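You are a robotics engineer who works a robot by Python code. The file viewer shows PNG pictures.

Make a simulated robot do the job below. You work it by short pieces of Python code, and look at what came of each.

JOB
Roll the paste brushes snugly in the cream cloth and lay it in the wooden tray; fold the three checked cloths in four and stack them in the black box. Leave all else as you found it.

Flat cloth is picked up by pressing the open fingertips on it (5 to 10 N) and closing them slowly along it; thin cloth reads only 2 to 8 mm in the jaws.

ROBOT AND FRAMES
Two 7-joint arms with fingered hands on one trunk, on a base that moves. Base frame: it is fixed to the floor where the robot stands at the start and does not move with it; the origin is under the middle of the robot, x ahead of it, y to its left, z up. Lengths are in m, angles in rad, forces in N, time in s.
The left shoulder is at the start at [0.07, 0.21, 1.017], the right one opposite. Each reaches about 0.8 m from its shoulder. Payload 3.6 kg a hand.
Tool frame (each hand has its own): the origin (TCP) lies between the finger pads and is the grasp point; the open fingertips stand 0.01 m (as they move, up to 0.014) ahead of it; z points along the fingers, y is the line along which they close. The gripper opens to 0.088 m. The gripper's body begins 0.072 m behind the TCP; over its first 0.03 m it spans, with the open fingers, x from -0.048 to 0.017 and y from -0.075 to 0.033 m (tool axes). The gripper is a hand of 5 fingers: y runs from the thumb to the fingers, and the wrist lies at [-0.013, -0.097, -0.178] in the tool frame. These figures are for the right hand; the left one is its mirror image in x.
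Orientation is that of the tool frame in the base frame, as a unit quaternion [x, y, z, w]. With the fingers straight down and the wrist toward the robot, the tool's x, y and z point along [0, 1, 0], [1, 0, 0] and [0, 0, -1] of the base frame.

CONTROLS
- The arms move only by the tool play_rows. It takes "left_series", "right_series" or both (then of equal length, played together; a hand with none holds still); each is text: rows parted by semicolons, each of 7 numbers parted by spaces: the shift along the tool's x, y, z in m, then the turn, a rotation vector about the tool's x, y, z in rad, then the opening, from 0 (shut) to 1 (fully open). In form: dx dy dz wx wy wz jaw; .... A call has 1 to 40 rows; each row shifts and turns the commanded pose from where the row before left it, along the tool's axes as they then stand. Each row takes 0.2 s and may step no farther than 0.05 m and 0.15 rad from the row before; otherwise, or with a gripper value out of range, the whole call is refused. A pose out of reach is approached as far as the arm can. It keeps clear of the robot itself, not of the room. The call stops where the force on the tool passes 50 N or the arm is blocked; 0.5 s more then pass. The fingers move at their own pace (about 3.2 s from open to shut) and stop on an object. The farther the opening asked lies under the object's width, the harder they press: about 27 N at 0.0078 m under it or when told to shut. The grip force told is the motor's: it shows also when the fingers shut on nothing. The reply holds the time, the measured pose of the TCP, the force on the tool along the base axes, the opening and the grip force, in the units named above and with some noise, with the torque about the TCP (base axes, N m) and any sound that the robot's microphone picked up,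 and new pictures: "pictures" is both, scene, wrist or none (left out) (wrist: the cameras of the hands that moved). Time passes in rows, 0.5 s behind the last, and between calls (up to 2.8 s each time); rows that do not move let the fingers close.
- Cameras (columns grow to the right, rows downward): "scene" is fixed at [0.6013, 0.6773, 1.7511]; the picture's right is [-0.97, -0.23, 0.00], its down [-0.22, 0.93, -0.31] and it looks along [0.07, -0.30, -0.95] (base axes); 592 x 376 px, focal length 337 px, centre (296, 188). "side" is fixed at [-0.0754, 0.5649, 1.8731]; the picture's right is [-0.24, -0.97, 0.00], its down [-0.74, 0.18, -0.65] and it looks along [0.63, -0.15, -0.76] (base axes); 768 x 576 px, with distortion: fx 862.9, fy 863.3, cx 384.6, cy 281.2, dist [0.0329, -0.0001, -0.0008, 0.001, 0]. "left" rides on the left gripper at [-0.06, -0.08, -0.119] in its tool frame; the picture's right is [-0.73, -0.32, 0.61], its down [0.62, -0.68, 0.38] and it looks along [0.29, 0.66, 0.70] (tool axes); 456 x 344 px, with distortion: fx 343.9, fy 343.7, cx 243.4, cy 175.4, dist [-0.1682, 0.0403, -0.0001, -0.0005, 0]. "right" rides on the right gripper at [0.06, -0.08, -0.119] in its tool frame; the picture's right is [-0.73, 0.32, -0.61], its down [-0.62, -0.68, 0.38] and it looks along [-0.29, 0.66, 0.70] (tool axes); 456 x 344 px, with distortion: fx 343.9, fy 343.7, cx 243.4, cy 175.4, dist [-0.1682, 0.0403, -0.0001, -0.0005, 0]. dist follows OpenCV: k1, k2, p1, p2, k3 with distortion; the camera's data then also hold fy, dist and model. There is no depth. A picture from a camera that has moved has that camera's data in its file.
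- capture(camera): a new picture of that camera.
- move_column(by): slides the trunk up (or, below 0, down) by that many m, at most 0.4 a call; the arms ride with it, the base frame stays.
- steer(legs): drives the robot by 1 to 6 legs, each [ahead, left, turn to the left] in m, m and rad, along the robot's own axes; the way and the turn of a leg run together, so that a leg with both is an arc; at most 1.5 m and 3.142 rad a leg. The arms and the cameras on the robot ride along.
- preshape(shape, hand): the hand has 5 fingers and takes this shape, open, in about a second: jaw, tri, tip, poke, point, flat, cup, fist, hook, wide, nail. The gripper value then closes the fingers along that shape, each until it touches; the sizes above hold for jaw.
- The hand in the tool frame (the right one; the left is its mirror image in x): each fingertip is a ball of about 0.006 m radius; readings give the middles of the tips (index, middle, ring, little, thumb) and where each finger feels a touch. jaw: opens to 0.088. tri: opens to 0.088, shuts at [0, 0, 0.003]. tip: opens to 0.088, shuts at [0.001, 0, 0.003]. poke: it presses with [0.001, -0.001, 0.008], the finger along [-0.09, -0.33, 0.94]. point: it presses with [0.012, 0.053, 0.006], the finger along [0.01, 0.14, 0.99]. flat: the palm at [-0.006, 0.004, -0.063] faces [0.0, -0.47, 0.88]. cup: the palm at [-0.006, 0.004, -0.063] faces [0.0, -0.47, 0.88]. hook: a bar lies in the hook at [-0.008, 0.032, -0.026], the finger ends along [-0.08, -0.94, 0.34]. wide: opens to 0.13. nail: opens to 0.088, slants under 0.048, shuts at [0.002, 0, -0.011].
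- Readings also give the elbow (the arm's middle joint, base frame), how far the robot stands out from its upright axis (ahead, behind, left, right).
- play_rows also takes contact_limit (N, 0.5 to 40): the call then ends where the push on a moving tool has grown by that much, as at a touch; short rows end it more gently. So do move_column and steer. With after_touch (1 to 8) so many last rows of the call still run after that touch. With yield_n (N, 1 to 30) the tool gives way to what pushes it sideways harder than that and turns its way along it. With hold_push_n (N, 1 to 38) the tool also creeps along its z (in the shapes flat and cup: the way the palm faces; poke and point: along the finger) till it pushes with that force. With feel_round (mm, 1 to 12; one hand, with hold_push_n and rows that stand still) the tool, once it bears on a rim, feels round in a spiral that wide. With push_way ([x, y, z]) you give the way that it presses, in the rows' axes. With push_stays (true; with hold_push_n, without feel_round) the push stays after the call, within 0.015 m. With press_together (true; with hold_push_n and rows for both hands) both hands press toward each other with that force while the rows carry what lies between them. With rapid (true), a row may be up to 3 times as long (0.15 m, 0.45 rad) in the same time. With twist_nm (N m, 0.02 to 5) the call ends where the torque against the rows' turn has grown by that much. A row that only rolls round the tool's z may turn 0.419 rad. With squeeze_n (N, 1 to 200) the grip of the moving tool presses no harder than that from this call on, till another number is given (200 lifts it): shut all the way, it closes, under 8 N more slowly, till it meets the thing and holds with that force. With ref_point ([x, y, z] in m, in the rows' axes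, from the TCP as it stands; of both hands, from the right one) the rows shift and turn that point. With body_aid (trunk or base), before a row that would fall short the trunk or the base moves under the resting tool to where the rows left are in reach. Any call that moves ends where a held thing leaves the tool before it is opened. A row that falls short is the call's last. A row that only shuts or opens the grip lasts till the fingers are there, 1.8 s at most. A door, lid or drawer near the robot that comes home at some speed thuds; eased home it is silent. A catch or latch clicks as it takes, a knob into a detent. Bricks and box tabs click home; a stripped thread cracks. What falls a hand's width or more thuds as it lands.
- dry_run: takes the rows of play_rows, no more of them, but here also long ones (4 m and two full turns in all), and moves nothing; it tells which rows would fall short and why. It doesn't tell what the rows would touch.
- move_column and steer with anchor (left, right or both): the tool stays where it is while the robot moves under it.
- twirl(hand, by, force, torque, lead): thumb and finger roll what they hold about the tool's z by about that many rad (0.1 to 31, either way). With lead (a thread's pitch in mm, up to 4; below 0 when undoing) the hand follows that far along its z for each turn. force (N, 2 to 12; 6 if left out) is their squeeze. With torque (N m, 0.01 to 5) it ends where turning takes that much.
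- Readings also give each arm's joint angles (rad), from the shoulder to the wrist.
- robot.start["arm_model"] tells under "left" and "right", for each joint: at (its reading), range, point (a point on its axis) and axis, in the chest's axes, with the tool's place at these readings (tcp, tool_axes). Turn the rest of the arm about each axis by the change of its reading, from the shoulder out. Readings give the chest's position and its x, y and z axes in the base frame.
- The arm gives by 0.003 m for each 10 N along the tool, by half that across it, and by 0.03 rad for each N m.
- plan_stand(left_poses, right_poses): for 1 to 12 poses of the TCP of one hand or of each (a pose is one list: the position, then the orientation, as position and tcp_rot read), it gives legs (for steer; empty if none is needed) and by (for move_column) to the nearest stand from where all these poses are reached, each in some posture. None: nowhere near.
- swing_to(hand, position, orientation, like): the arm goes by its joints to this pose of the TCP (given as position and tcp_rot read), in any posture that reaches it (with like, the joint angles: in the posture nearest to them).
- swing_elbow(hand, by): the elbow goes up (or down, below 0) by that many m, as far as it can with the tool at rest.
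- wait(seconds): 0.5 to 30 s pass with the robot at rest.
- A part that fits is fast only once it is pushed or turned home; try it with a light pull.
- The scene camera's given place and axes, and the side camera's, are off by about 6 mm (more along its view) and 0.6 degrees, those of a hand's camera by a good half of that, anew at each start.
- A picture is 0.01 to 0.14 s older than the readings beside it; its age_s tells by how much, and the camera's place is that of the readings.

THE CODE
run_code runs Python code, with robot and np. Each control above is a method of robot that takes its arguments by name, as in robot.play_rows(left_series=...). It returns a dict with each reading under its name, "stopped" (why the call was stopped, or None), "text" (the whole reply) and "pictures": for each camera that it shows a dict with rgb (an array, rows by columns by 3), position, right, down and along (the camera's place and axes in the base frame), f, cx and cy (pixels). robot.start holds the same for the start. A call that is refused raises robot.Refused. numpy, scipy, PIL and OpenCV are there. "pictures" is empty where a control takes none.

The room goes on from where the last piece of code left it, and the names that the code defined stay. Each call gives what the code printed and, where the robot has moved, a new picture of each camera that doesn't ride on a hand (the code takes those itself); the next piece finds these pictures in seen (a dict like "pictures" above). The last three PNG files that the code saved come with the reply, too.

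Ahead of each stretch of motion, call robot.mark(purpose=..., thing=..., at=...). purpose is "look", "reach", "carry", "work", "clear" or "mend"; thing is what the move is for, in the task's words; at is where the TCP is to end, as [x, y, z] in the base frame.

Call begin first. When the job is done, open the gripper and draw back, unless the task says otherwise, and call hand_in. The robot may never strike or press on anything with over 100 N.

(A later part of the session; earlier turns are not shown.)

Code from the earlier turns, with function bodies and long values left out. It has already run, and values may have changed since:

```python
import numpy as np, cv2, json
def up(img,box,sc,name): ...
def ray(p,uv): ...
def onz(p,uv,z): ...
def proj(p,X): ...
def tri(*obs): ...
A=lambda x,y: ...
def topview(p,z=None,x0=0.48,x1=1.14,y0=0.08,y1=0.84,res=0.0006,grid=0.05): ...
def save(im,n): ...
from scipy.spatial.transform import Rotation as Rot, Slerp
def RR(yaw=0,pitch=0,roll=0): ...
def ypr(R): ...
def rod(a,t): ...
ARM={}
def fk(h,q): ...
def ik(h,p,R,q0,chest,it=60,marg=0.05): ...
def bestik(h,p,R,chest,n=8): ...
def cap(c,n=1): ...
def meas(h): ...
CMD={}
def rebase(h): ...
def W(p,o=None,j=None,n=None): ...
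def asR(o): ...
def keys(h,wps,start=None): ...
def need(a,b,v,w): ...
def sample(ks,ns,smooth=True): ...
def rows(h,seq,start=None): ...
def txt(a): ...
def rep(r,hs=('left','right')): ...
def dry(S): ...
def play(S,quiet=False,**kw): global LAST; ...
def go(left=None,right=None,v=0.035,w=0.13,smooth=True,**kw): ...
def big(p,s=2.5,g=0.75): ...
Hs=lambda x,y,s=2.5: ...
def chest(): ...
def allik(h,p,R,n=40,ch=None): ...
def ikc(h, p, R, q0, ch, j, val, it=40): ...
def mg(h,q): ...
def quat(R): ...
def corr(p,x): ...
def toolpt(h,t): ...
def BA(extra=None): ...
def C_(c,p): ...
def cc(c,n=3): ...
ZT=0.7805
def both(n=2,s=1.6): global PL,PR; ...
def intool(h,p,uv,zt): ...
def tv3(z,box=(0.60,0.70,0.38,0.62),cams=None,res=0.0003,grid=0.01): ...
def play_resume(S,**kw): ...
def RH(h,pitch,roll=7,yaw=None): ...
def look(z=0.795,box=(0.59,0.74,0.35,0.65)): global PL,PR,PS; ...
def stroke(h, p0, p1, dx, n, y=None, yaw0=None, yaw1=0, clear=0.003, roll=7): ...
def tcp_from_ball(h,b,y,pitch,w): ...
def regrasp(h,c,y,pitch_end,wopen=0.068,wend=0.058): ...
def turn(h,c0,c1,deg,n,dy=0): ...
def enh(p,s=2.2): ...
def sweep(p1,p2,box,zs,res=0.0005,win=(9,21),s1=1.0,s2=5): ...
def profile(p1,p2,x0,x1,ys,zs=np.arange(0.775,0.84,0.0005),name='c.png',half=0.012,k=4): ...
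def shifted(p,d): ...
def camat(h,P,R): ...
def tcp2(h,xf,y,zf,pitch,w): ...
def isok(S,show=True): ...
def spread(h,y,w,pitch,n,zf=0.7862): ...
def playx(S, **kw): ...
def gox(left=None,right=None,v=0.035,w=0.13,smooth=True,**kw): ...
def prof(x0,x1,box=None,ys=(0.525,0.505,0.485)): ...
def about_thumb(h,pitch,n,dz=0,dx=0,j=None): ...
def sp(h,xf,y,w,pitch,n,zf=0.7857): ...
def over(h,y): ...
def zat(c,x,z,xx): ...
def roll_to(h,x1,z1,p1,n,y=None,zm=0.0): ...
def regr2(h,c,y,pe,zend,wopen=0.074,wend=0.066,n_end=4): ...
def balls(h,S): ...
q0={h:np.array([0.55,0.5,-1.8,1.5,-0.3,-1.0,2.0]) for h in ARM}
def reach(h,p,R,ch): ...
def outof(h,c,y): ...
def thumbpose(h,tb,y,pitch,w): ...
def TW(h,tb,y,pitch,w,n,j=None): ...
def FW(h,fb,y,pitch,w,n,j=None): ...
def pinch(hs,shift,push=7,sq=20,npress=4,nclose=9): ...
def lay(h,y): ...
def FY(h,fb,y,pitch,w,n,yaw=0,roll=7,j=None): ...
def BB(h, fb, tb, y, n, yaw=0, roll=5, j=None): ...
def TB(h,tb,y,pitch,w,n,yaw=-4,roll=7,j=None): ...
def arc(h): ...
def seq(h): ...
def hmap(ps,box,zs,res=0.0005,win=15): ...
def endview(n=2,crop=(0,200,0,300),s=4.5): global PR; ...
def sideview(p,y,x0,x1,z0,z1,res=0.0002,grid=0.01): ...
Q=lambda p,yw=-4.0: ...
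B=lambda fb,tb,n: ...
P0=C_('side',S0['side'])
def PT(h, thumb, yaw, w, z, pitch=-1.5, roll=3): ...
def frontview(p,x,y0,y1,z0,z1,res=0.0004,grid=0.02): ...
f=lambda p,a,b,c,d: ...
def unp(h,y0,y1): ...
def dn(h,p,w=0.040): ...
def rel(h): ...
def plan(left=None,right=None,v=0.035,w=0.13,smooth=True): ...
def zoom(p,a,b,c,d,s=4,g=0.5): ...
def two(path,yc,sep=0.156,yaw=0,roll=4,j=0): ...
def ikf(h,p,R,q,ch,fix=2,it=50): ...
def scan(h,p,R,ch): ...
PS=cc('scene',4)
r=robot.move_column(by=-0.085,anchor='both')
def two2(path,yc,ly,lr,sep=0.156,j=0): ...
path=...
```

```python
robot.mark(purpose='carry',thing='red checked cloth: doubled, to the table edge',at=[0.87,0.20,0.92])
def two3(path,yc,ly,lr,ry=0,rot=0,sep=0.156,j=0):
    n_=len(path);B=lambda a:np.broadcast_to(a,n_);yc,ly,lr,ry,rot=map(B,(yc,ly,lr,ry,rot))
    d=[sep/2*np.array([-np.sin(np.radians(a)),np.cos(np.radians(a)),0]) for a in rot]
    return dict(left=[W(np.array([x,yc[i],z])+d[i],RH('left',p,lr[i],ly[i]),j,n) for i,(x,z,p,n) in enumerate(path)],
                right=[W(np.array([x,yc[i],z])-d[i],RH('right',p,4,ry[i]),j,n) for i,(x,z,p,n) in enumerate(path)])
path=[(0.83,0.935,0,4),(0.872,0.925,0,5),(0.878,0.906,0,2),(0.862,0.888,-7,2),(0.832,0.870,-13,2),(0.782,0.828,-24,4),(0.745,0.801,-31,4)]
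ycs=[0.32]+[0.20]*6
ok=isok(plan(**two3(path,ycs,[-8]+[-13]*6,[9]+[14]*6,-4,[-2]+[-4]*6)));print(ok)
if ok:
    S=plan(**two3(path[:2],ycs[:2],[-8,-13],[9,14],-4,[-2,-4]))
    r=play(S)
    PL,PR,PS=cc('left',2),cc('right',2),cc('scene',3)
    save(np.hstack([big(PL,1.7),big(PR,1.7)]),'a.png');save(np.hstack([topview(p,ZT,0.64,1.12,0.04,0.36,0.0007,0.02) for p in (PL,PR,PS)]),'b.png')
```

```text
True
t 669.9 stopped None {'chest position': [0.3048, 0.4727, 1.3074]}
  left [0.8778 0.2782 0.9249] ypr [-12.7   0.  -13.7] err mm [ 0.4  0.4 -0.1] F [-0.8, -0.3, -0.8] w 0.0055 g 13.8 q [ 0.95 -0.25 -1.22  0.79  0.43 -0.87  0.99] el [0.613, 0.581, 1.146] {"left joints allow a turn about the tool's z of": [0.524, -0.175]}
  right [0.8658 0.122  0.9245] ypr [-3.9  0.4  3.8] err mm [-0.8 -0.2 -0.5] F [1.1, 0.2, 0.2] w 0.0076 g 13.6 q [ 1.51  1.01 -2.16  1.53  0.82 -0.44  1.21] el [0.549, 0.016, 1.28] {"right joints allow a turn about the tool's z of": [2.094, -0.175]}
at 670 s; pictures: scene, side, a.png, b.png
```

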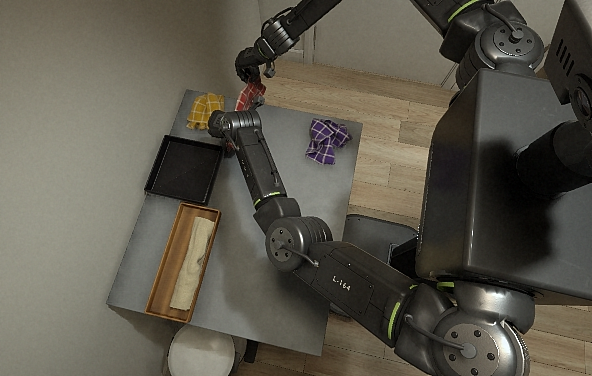

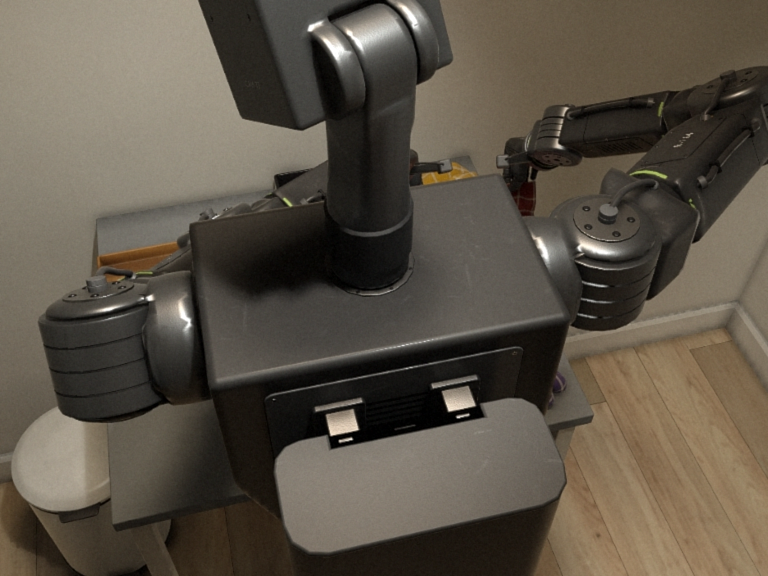

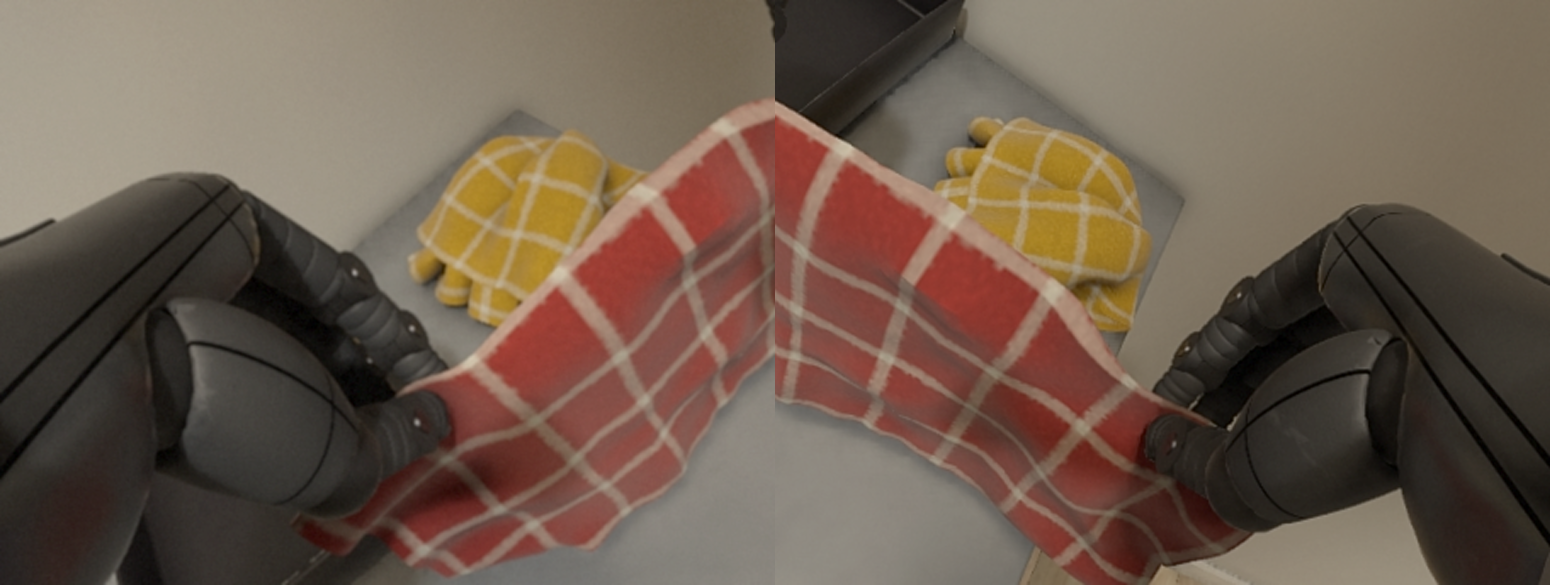

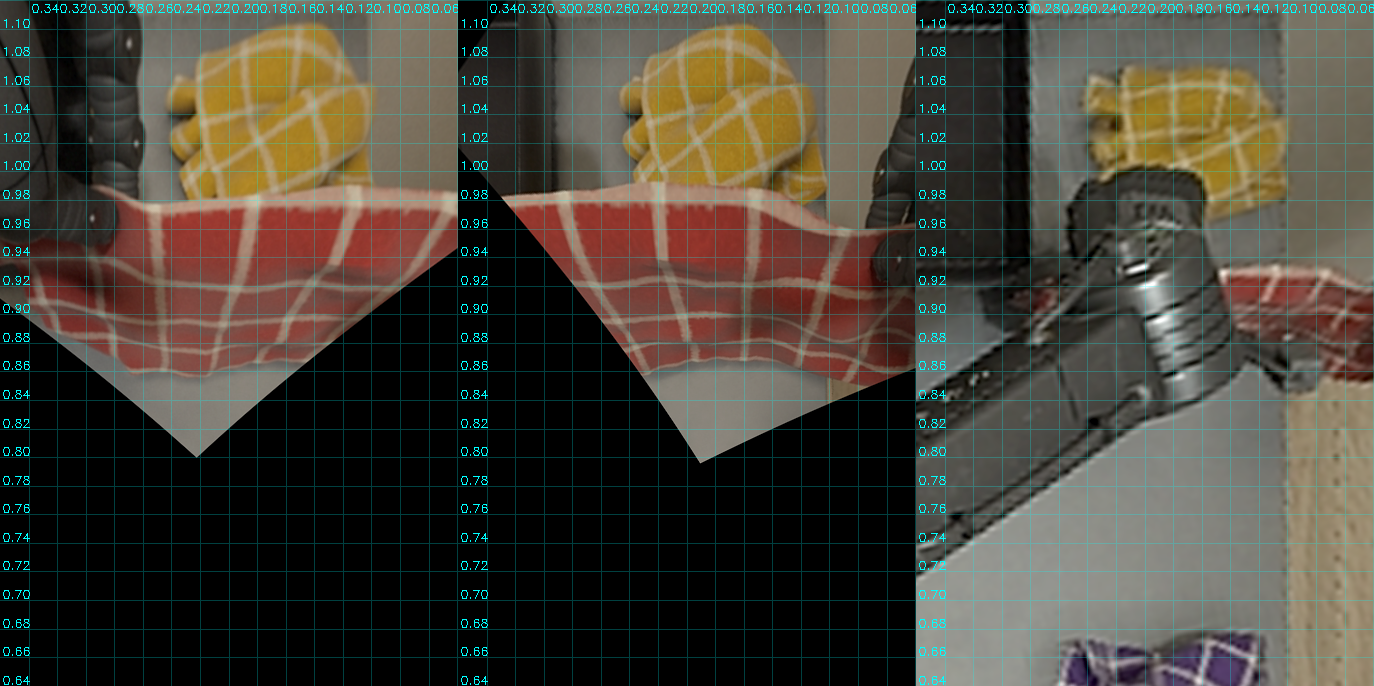

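```python
robot.mark(purpose='work',thing='red checked cloth: lay the first fold down',at=[0.745,0.195,0.80])
P_=path[2:]
for ly,lr in [(-13,14),(-15,16),(-17,18)]:
    S=plan(**two3(P_,[0.196]+[0.194]*4,ly,lr,-4,-4))
    if isok(S):
        r=play(S);break
PL,PR,PS=cc('left',2),cc('right',2),cc('scene',3)
save(np.hstack([big(PL,1.7),big(PR,1.7)]),'a.png');save(np.hstack([topview(p,0.788,0.66,0.96,0.04,0.36,0.0006,0.02) for p in (PL,PR,PS)]),'b.png')
```

```text
t 673.4 stopped None {'chest position': [0.3032, 0.4726, 1.3082]}
  left [0.7501 0.2723 0.801 ] ypr [-13.  -30.8 -13.7] err mm [-0.3  0.5  0. ] F [2.6, -0.3, -1.4] w 0.0053 g 14.5 q [ 0.55 -0.17 -1.66  0.88 -0.86 -0.84  2.12] el [0.524, 0.603, 1.053] {"left joints allow a turn about the tool's z of": [1.571, 0.0]}
  right [0.7376 0.1164 0.8005] ypr [ -4.1 -30.7   3.8] err mm [-2.   0.2 -0.5] F [1.1, -1.7, 1.8] w 0.0076 g 13.6 q [ 0.39  1.07 -1.5   1.52 -1.14 -0.82  2.57] el [0.436, 0.008, 1.15] {"right joints allow a turn about the tool's z of": [1.92, -1.92]}
at 673 s; pictures: scene, side, a.png, b.png
```

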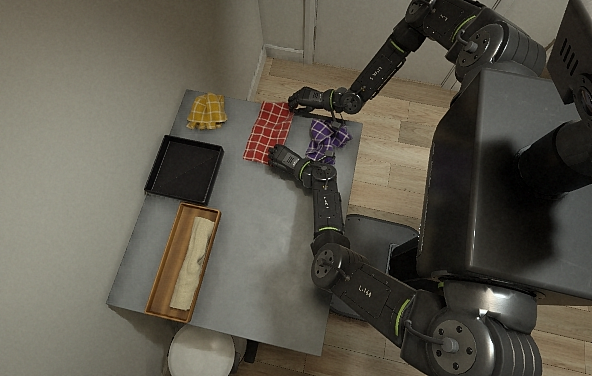

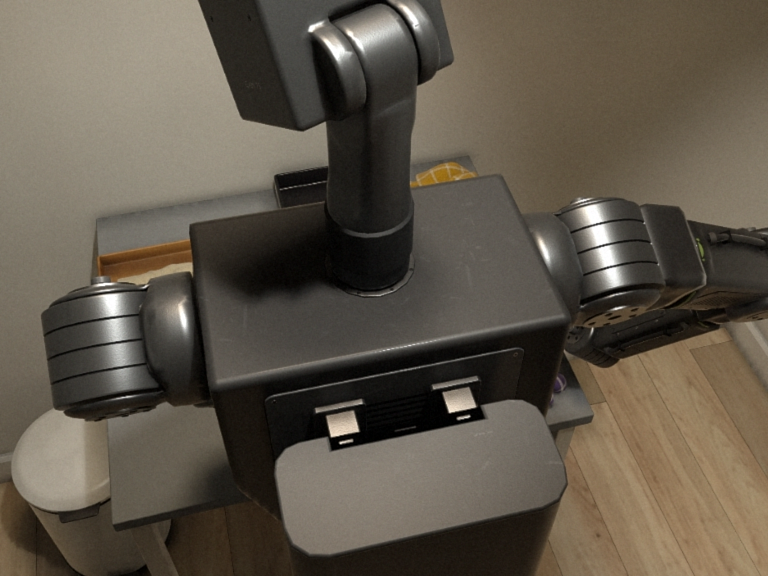

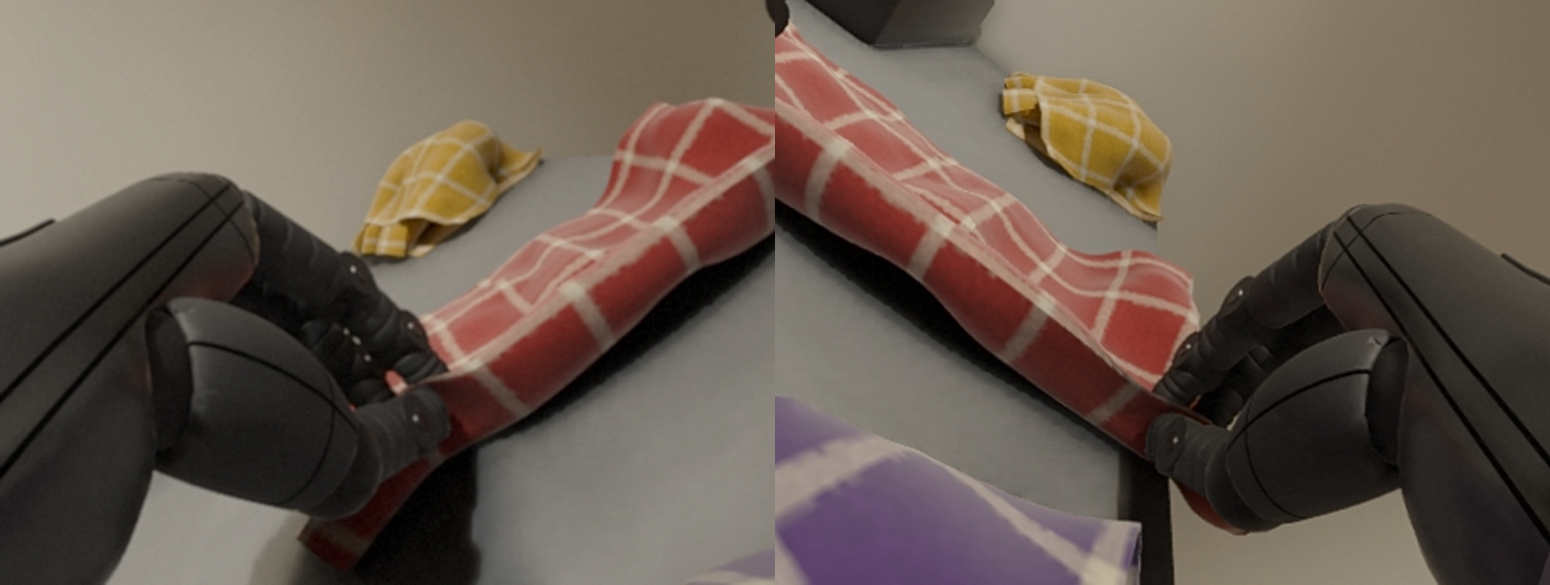

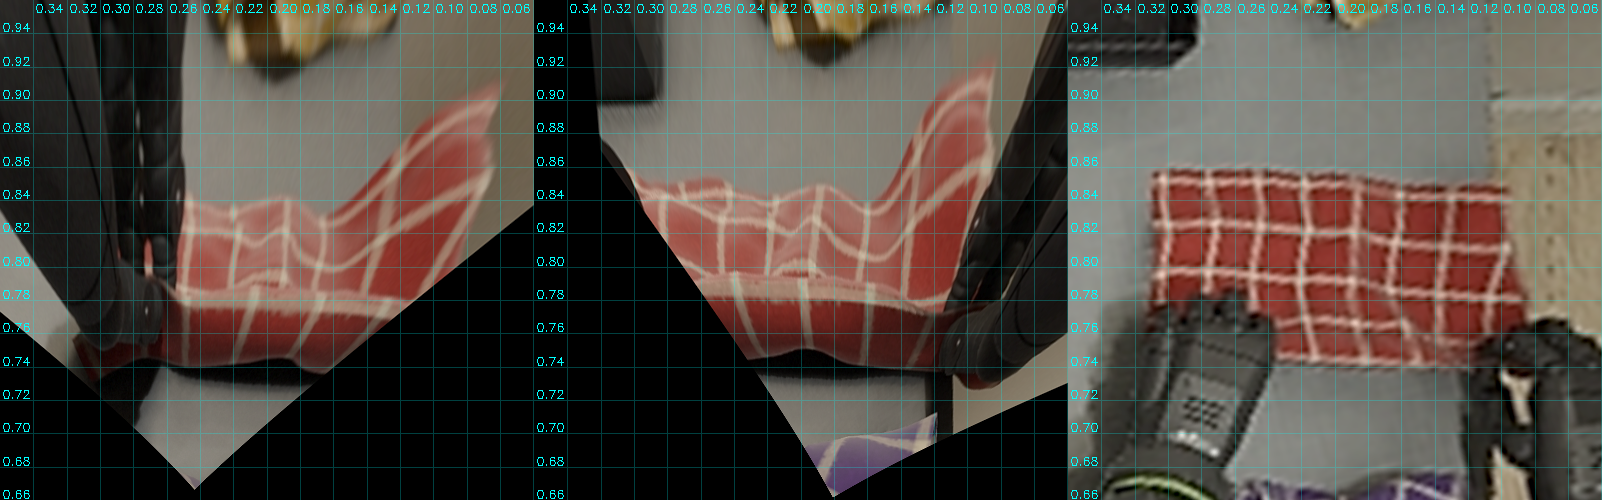

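```python
for ch in (1.308,1.26,1.22):
  for nm,p,R in [('edge',[0.795,0.085,0.785],RH('right',-45,0,88)),('edge60',[0.795,0.085,0.785],RH('right',-60,0,88)),('edge y70',[0.795,0.085,0.785],RH('right',-50,0,70)),('up',[0.85,0.2,1.04],RH('right',-20,0,45)),
               ('b0',[0.955,0.388,1.05],RH('right',-10,0,0)),('b1',[1.03,0.388,0.92],RH('right',-20,0,0)),('b2',[0.965,0.388,0.81],RH('right',-20,0,0))]:
    s=scan('right',p,R,ch);print(ch,nm,len(s),s[len(s)//2] if s else '')
```

```text
1.308 edge 0 
1.308 edge60 0 
1.308 edge y70 0 
1.308 up 10 -1.6:m0.69 q2=1.24 el(0.49 -0.02 1.27)
1.308 b0 10 -1.6:m0.34 q2=0.48 el(0.65 0.15 1.25)
1.308 b1 10 -1.6:m0.57 q2=0.17 el(0.65 0.24 1.17)
1.308 b2 10 -1.6:m0.54 q2=0.14 el(0.61 0.25 1.11)
1.26 edge 0 
1.26 edge60 0 
1.26 edge y70 0 
1.26 up 10 -1.6:m0.77 q2=1.28 el(0.49 -0.02 1.24)
1.26 b0 9 -1.6:m0.29 q2=0.50 el(0.65 0.14 1.23)
1.26 b1 10 -1.6:m0.66 q2=0.26 el(0.65 0.21 1.15)
1.26 b2 10 -1.6:m0.68 q2=0.27 el(0.62 0.21 1.09)
1.22 edge 0 
1.22 edge60 0 
1.22 edge y70 0 
1.22 up 10 -1.6:m0.74 q2=1.30 el(0.48 -0.02 1.21)
1.22 b0 7 -1.8:m0.35 q2=0.49 el(0.65 0.14 1.25)
1.22 b1 10 -1.6:m0.63 q2=0.31 el(0.66 0.20 1.13)
1.22 b2 10 -1.6:m0.61 q2=0.35 el(0.63 0.19 1.07)
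at 673 s; pictures: none, as the robot has not moved
```

```python
print(np.round(ARM['right']['pts'] if 'pts' in ARM['right'] else 0,3), ARM['right'].keys())
x,Rx,pts,axs=fk('right',np.zeros(7));print(np.round(pts,3),x)
for ch in (1.308,1.22,1.14,1.06):
  print('chest',ch)
  for pit in (-20,-35,-50,-65):
    print(pit,[(yw,reach('right',[0.795,0.085,0.785],RH('right',pit,0,yw),[0.303,0.4728,ch])) for yw in (30,45,60,75,90)])
```

```text
0 dict_keys(['at', 'rng', 'pt', 'ax', 'tcp', 'R'])
[[ 0.068 -0.144  0.   ]
 [ 0.068 -0.212  0.   ]
 [ 0.068 -0.212 -0.092]
 [ 0.098 -0.211 -0.307]
 [ 0.069 -0.211 -0.4  ]
 [ 0.069 -0.211 -0.598]
 [ 0.069 -0.211 -0.653]] [ 0.0398 -0.1981 -0.7983]
chest 1.308
-20 [(30, 'X134'), (45, '0.43/q4=0.7'), (60, 'X12'), (75, 'X40'), (90, 'X80')]
-35 [(30, 'X146'), (45, 'X214'), (60, 'X253'), (75, 'X262'), (90, 'X103')]
-50 [(30, 'X176'), (45, 'X232'), (60, 'X281'), (75, 'X277'), (90, 'X335')]
-65 [(30, 'X216'), (45, 'X229'), (60, 'X314'), (75, 'X367'), (90, 'X342')]
chest 1.22
-20 [(30, '0.89/q4=1.4'), (45, '0.62/q4=1.2'), (60, '0.33/q4=0.9'), (75, 'X2'), (90, 'X93')]
-35 [(30, 'X110'), (45, 'X184'), (60, 'X241'), (75, 'X52'), (90, 'X164')]
-50 [(30, 'X121'), (45, 'X194'), (60, 'X279'), (75, 'X332'), (90, 'X374')]
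-65 [(30, 'X160'), (45, 'X258'), (60, 'X326'), (75, 'X340'), (90, 'X425')]
chest 1.14
-20 [(30, '0.90/q4=1.6'), (45, '0.82/q4=1.4'), (60, '0.48/q4=1.2'), (75, '0.21/q4=0.9'), (90, 'X45')]
-35 [(30, 'X112'), (45, 'X220'), (60, 'X295'), (75, 'X40'), (90, 'X151')]
-50 [(30, 'X106'), (45, 'X182'), (60, 'X253'), (75, 'X344'), (90, 'X404')]
-65 [(30, 'X114'), (45, 'X213'), (60, 'X329'), (75, 'X412'), (90, 'X465')]
chest 1.06
-20 [(30, '0.59/q4=1.8'), (45, '0.66/q4=1.6'), (60, '0.52/q4=1.4'), (75, '0.21/q4=1.2'), (90, 'X35')]
-35 [(30, 'X144'), (45, 'X330'), (60, '0.27/q4=1.3'), (75, 'X7'), (90, 'X133')]
-50 [(30, 'X126'), (45, 'X227'), (60, 'X299'), (75, 'X352'), (90, 'X224')]
-65 [(30, 'X107'), (45, 'X190'), (60, 'X299'), (75, 'X423'), (90, 'X504')]
at 673 s; pictures: none, as the robot has not moved
```

```python
SEEDS=[np.array(s,float) for s in ([0.4,1.07,-1.5,1.5,-1.1,-0.8,2.5],[0.9,1.2,-1.2,1.0,-2.2,-0.9,2.5],[0.9,1.0,-1.2,1.0,1.0,0.9,-0.5],[0.5,1.0,-0.5,1.2,0.5,1.0,0.0],[1.0,1.2,-2.0,1.2,1.2,0.8,0.5],[0.55,0.5,-1.8,1.5,-0.3,-1.,2.])]
def reach2(h,p,R,ch,all=False):
    m=ARM[h];res=[]
    for s in SEEDS:
        q,e,pts=ik(h,p,R,s,np.array([0.303,0.4728,ch]),it=70)
        if e<1e-3:res.append((np.minimum(q-m['rng'][:,0],m['rng'][:,1]-q).min(),q))
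    if all:return res
    if not res:return 'X'
    mg,q=max(res,key=lambda a:a[0]);return '%.2f/q4=%.1f/q6=%+.1f'%(mg,q[3],q[5])
for ch in (1.308,1.22,1.14):
  print('chest',ch)
  for pit in (-25,-40,-55,-70):
    print(pit,[(yw,reach2('right',[0.795,0.085,0.785],RH('right',pit,0,yw),ch)) for yw in (30,45,60,75)])
```

```text
chest 1.308
-25 [(30, '0.84/q4=0.9/q6=+0.6'), (45, '0.44/q4=0.5/q6=+1.0'), (60, 'X'), (75, 'X')]
-40 [(30, '0.42/q4=0.5/q6=+1.0'), (45, 'X'), (60, 'X'), (75, 'X')]
-55 [(30, 'X'), (45, 'X'), (60, 'X'), (75, 'X')]
-70 [(30, 'X'), (45, 'X'), (60, 'X'), (75, 'X')]
chest 1.22
-25 [(30, '1.04/q4=1.3/q6=+0.4'), (45, '0.71/q4=1.1/q6=+0.7'), (60, '0.35/q4=0.8/q6=+1.1'), (75, 'X')]
-40 [(30, '0.74/q4=1.2/q6=+0.7'), (45, '0.41/q4=0.9/q6=+1.0'), (60, 'X'), (75, 'X')]
-55 [(30, '0.39/q4=0.9/q6=+1.0'), (45, 'X'), (60, 'X'), (75, 'X')]
-70 [(30, 'X'), (45, 'X'), (60, 'X'), (75, 'X')]
chest 1.14
-25 [(30, '0.92/q4=1.6/q6=+0.3'), (45, '0.81/q4=1.4/q6=+0.6'), (60, '0.47/q4=1.2/q6=+0.9'), (75, '0.13/q4=0.9/q6=+1.3')]
-40 [(30, '0.89/q4=1.5/q6=+0.5'), (45, '0.58/q4=1.2/q6=+0.8'), (60, '0.21/q4=0.9/q6=+1.2'), (75, 'X')]
-55 [(30, '0.58/q4=1.3/q6=+0.8'), (45, '0.29/q4=1.0/q6=+1.1'), (60, 'X'), (75, 'X')]
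-70 [(30, '0.28/q4=1.1/q6=+1.1'), (45, 'X'), (60, 'X'), (75, 'X')]
at 673 s; pictures: none, as the robot has not moved
```

```python
robot.mark(purpose='clear',thing='red checked cloth: let go of the crease',at=[0.72,0.195,0.86])
pl,Rl=CMD['left'];pr,Rr=CMD['right']
S=plan(left=[W(pl+[-0.006,0.001,0.003],Rl,0.2,4),W(pl+[-0.022,0.005,0.012],Rl,0.25,2),W(pl+[-0.025,0.03,0.07],RH('left',-28,12,-10),0.33,3),W([0.72,0.45,0.98],RH('left',-22,6,-5),0.35,5),W([0.74,0.62,1.07],RH('left',-22,4,0),0.35,6)],
       right=[W(pr+[-0.006,0.0,0.003],Rr,0.2,4),W(pr+[-0.022,0.001,0.012],Rr,0.25,2),W(pr+[-0.022,-0.015,0.07],RH('right',-28,3,2),0.35,3),W([0.735,0.06,0.93],RH('right',-33,0,25),0.45,5),W([0.765,0.045,0.96],RH('right',-42,0,50),0.5,6)])
if isok(S):
    r=playx(S)
    robot.mark(purpose='reach',thing='red checked cloth: overhanging end',at=[0.765,0.045,0.81])
    r=robot.move_column(by=-0.15);LAST=r;rebase('left');rebase('right');rep(r)
    PR,PS=cc('right',3),cc('scene',3)
    save(big(PR,2.5),'a.png');save(np.hstack([topview(p,0.788,0.66,0.96,0.02,0.36,0.0005,0.02) for p in (PR,PS)]),'b.png')
```

```text
DRY: right hand would fall short: row 13, 14, 15, 16, 17, 18, 19, 20 (row 13: joint 7 at its end (1 is at the shoulder); short by 0.011 m and 0.052 rad; another posture of the arm reaches the last pose; with body_aid the robot looks for a place from which the rows are in reach)
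at 673 s; pictures: scene, side
```

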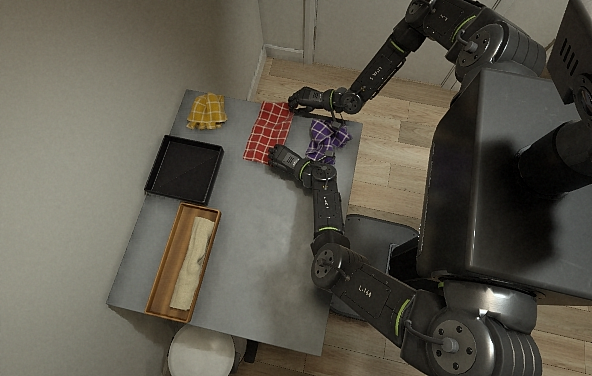

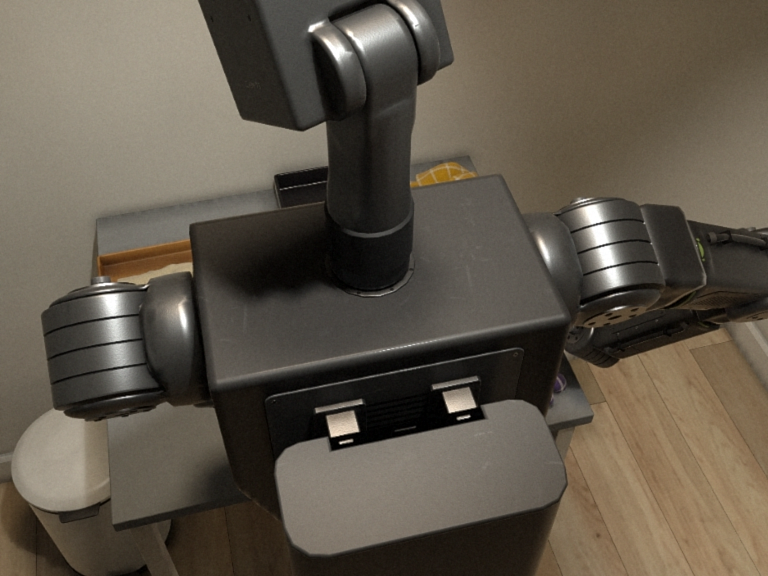

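```python
robot.mark(purpose='clear',thing='red checked cloth: let go of the crease',at=[0.72,0.195,0.86])
S=plan(left=[W(pl+[-0.006,0.001,0.003],Rl,0.2,4),W(pl+[-0.022,0.005,0.012],Rl,0.25,2),W(pl+[-0.025,0.03,0.07],RH('left',-28,12,-10),0.33,3),W([0.72,0.45,0.98],RH('left',-22,6,-5),0.35,5),W([0.74,0.62,1.07],RH('left',-22,4,0),0.35,6)],
       right=[W(pr+[-0.006,0.0,0.003],Rr,0.2,4),W(pr+[-0.022,0.001,0.012],Rr,0.25,2),W(pr+[-0.020,-0.005,0.07],RH('right',-26,3,-2),0.35,3),W([0.76,0.08,0.94],RH('right',-15,2,5),0.45,5),W([0.79,0.06,0.97],RH('right',-12,0,12),0.5,6)])
for mg,q in reach2('right',[0.765,0.045,0.96],RH('right',-42,0,50),1.308,True):print(round(mg,2),q.round(2))
if isok(S):
    r=playx(S)
    PR,PS=cc('right',3),cc('scene',3)
    save(big(PR,2.5),'a.png');save(np.hstack([topview(p,0.788,0.66,0.96,0.02,0.36,0.0005,0.02) for p in (PR,PS)]),'b.png')
```

```text
0.28 [ 0.77  1.28 -1.56  1.08  0.34  1.13  0.81]
0.31 [ 0.34  1.23 -0.89  1.08  0.03  1.1   0.98]
0.26 [ 1.    1.27 -1.88  1.08  0.48  1.16  0.75]
t 678.2 stopped None {'chest position': [0.3025, 0.4734, 1.3076]}
  left [0.7405 0.6197 1.0711] ypr [ -0.2 -22.2  -3.8] err mm [ 0.5 -0.3  1.1] F [2.4, -0.1, -1.0] w 0.0309 g 0.2 q [-0.05  0.22 -0.26  2.51 -0.09 -1.41  0.37] el [0.386, 0.744, 1.006] {"left joints allow a turn about the tool's z of": [5.236, -0.175]}
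  right [0.7892 0.0605 0.9701] ypr [ 12.  -11.9   0.2] err mm [-0.8  0.5  0.1] F [0.7, -0.9, 0.4] w 0.0433 g 0.1 q [ 1.11  1.47 -1.67  1.78  0.84 -0.22  0.64] el [0.42, -0.038, 1.279] {"right joints allow a turn about the tool's z of": [0.0, 0.0]}
at 678 s; pictures: scene, side, a.png, b.png
```

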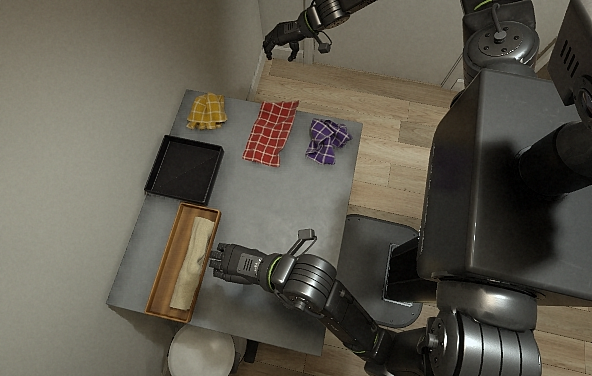

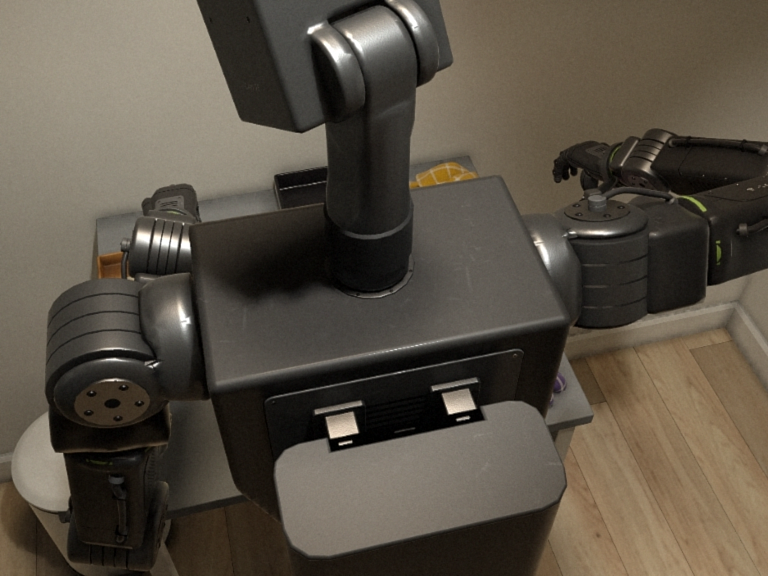

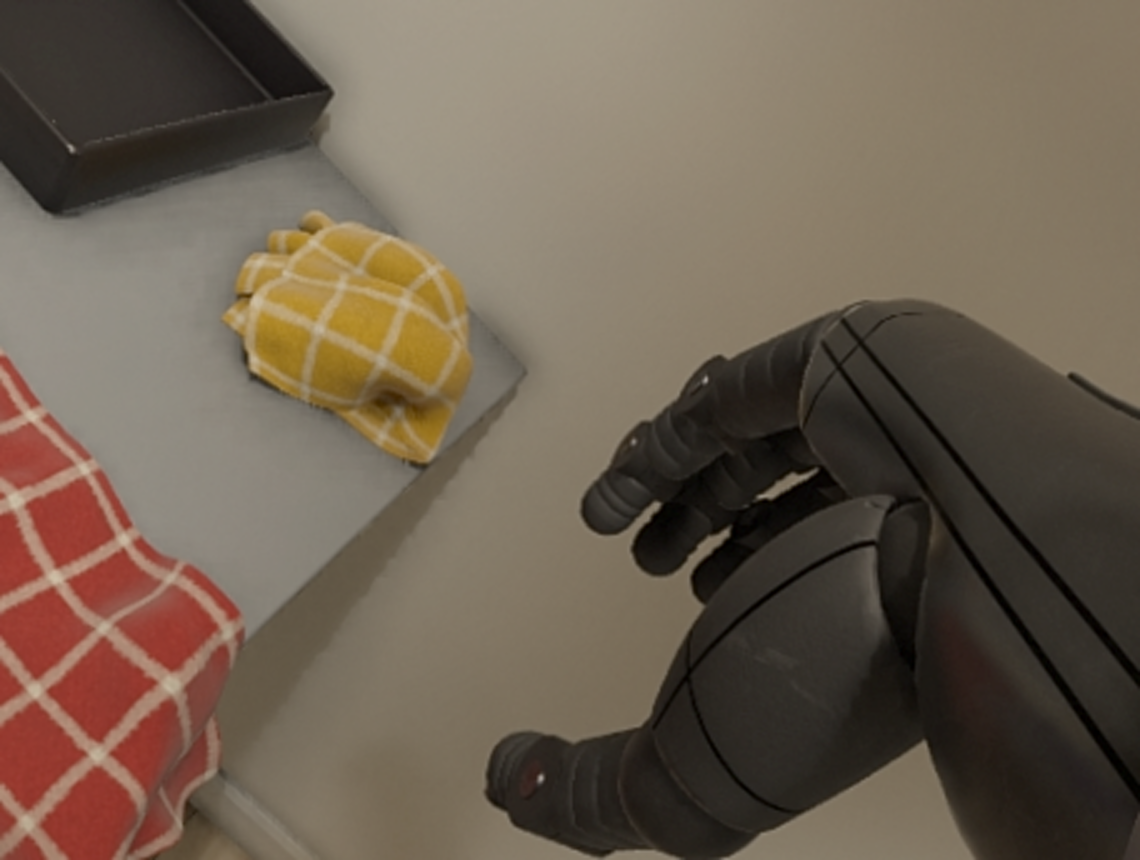

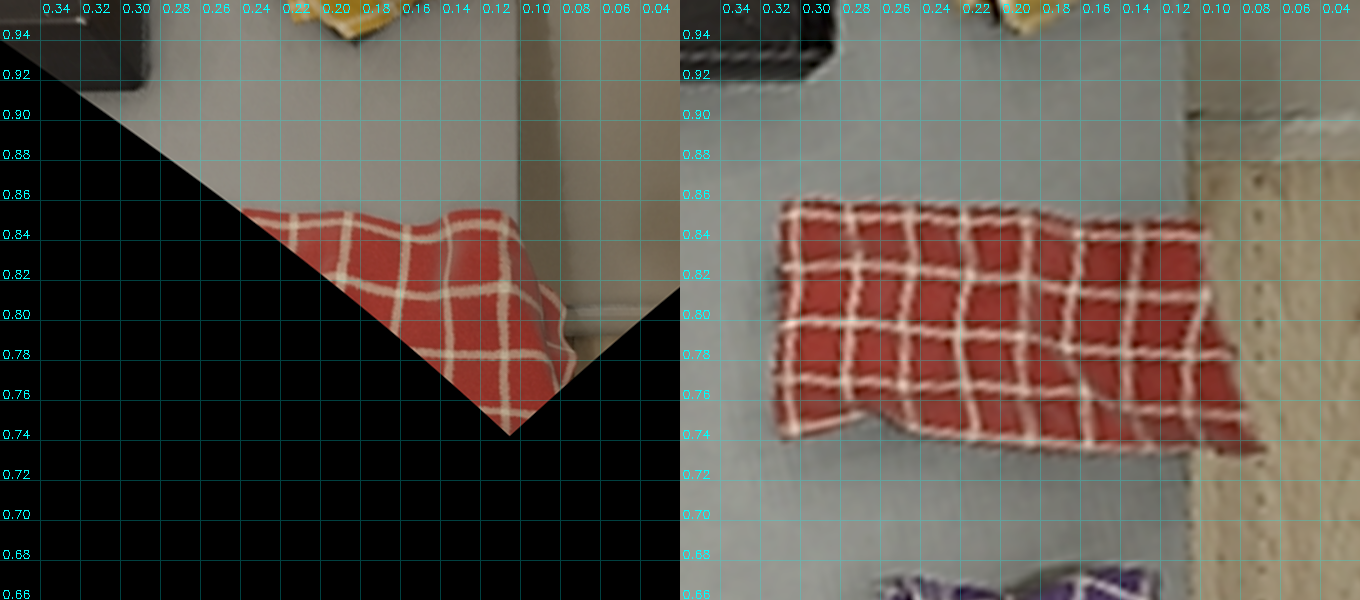

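```python
robot.mark(purpose='reach',thing='red checked cloth: overhanging end',at=[0.755,0.035,0.81])
S=plan(right=[W([0.775,0.045,0.965],RH('right',-27,0,30),0.5,4),W([0.755,0.035,0.96],RH('right',-42,0,48),0.5,4)])
if isok(S):
    r=play(S)
    r=robot.move_column(by=-0.15);LAST=r;rebase('left');rebase('right');rep(r)
    PR,PS=cc('right',3),cc('scene',3)
    save(big(PR,2.5,0.6),'a.png');save(np.hstack([frontview(PR,0.79,0.02,0.18,0.73,0.85,0.0003,0.01),sideview(PR,0.09,0.70,0.88,0.73,0.85,0.0003,0.01)]),'b.png')
```

```text
t 680.7 stopped None {'chest position': [0.3028, 0.4733, 1.3075]}
  right [0.7542 0.0354 0.9594] ypr [ 47.5 -41.8   0.4] err mm [-0.8  0.4 -0.6] F [0.8, -0.4, 1.6] w 0.0433 g 0.1 q [ 1.18  1.28 -2.16  1.12  0.62  1.18  0.67] el [0.464, -0.023, 1.25] {"right joints allow a turn about the tool's z of": [1.222, -0.349]}
t 683.0 stopped None {'chest position': [0.3026, 0.4734, 1.1568]}
  left [0.7405 0.6198 0.9217] ypr [ -0.1 -22.2  -3.8] err mm [0. 0. 0.] F [2.0, 0.0, -0.5] w 0.0309 g 0.1 q [-0.04  0.22 -0.26  2.52 -0.09 -1.41  0.37] el [0.387, 0.744, 0.855] {}
  right [0.7535 0.0351 0.8109] ypr [ 47.3 -41.7   0.3] err mm [0. 0. 0.] F [0.5, -0.9, 1.3] w 0.0433 g 0.0 q [ 1.18  1.29 -2.15  1.12  0.61  1.17  0.68] el [0.462, -0.024, 1.101] {}
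at 683 s; pictures: scene, side, a.png, b.png
```

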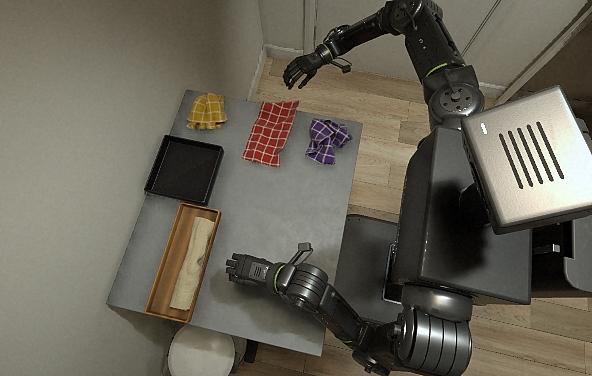

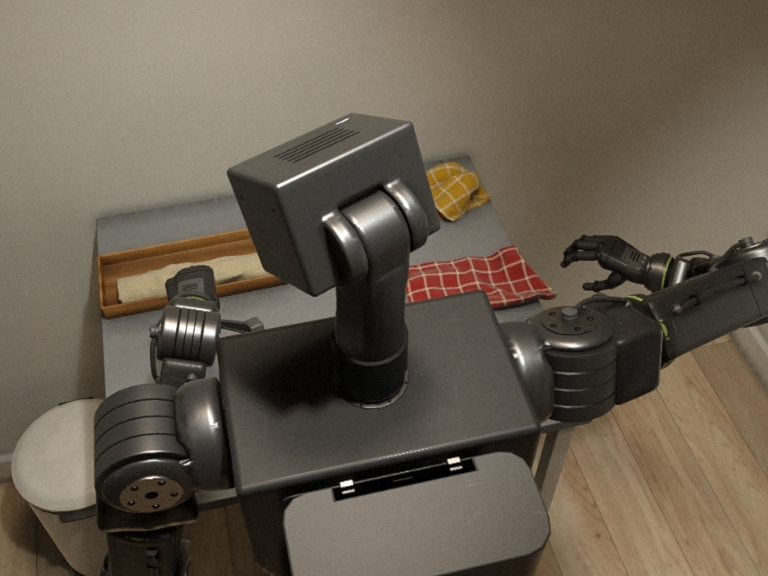

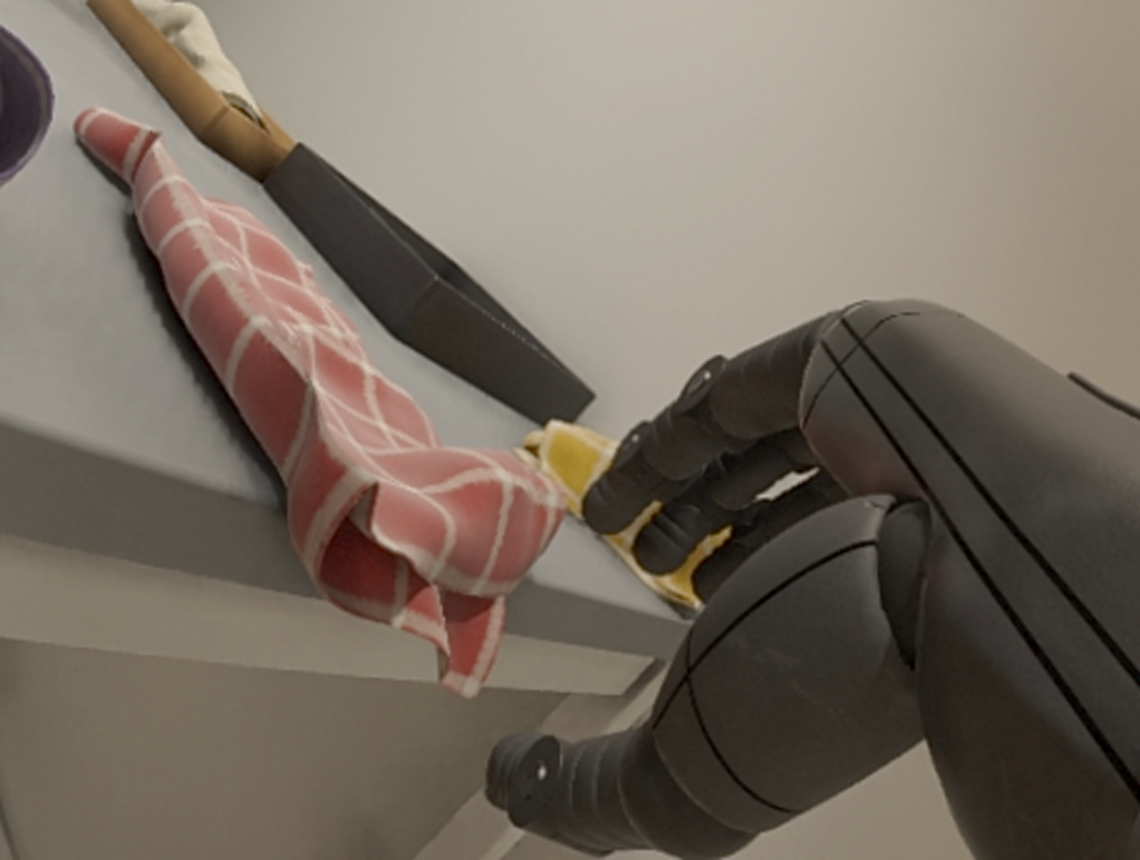

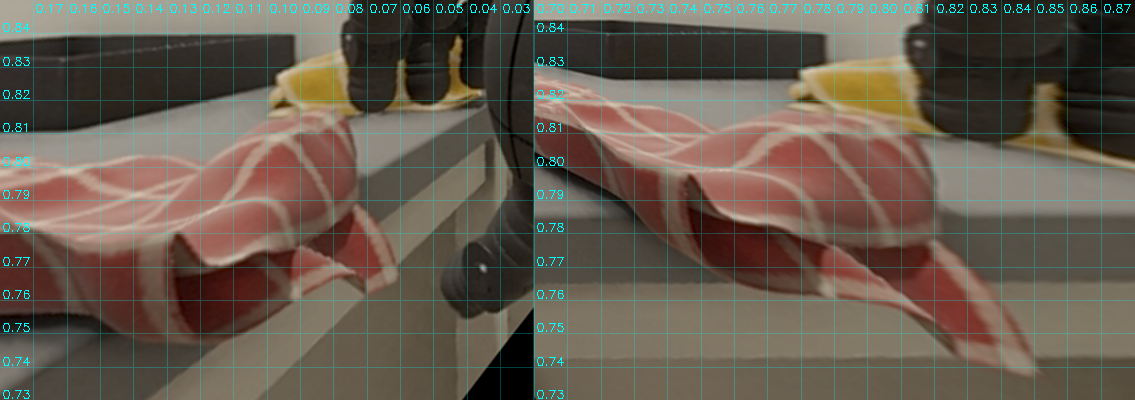

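```python
PD=cc('side',4);PS=cc('scene',6)
save(zoom(PD,235,320,470,570,10,0.7),'a.png');save(zoom(PR,160,290,100,240,7,0.6),'b.png');save(zoom(PS,92,130,252,305,18,0.7),'c.png')
```

```text
at 683 s; pictures: a.png, b.png, c.png
```

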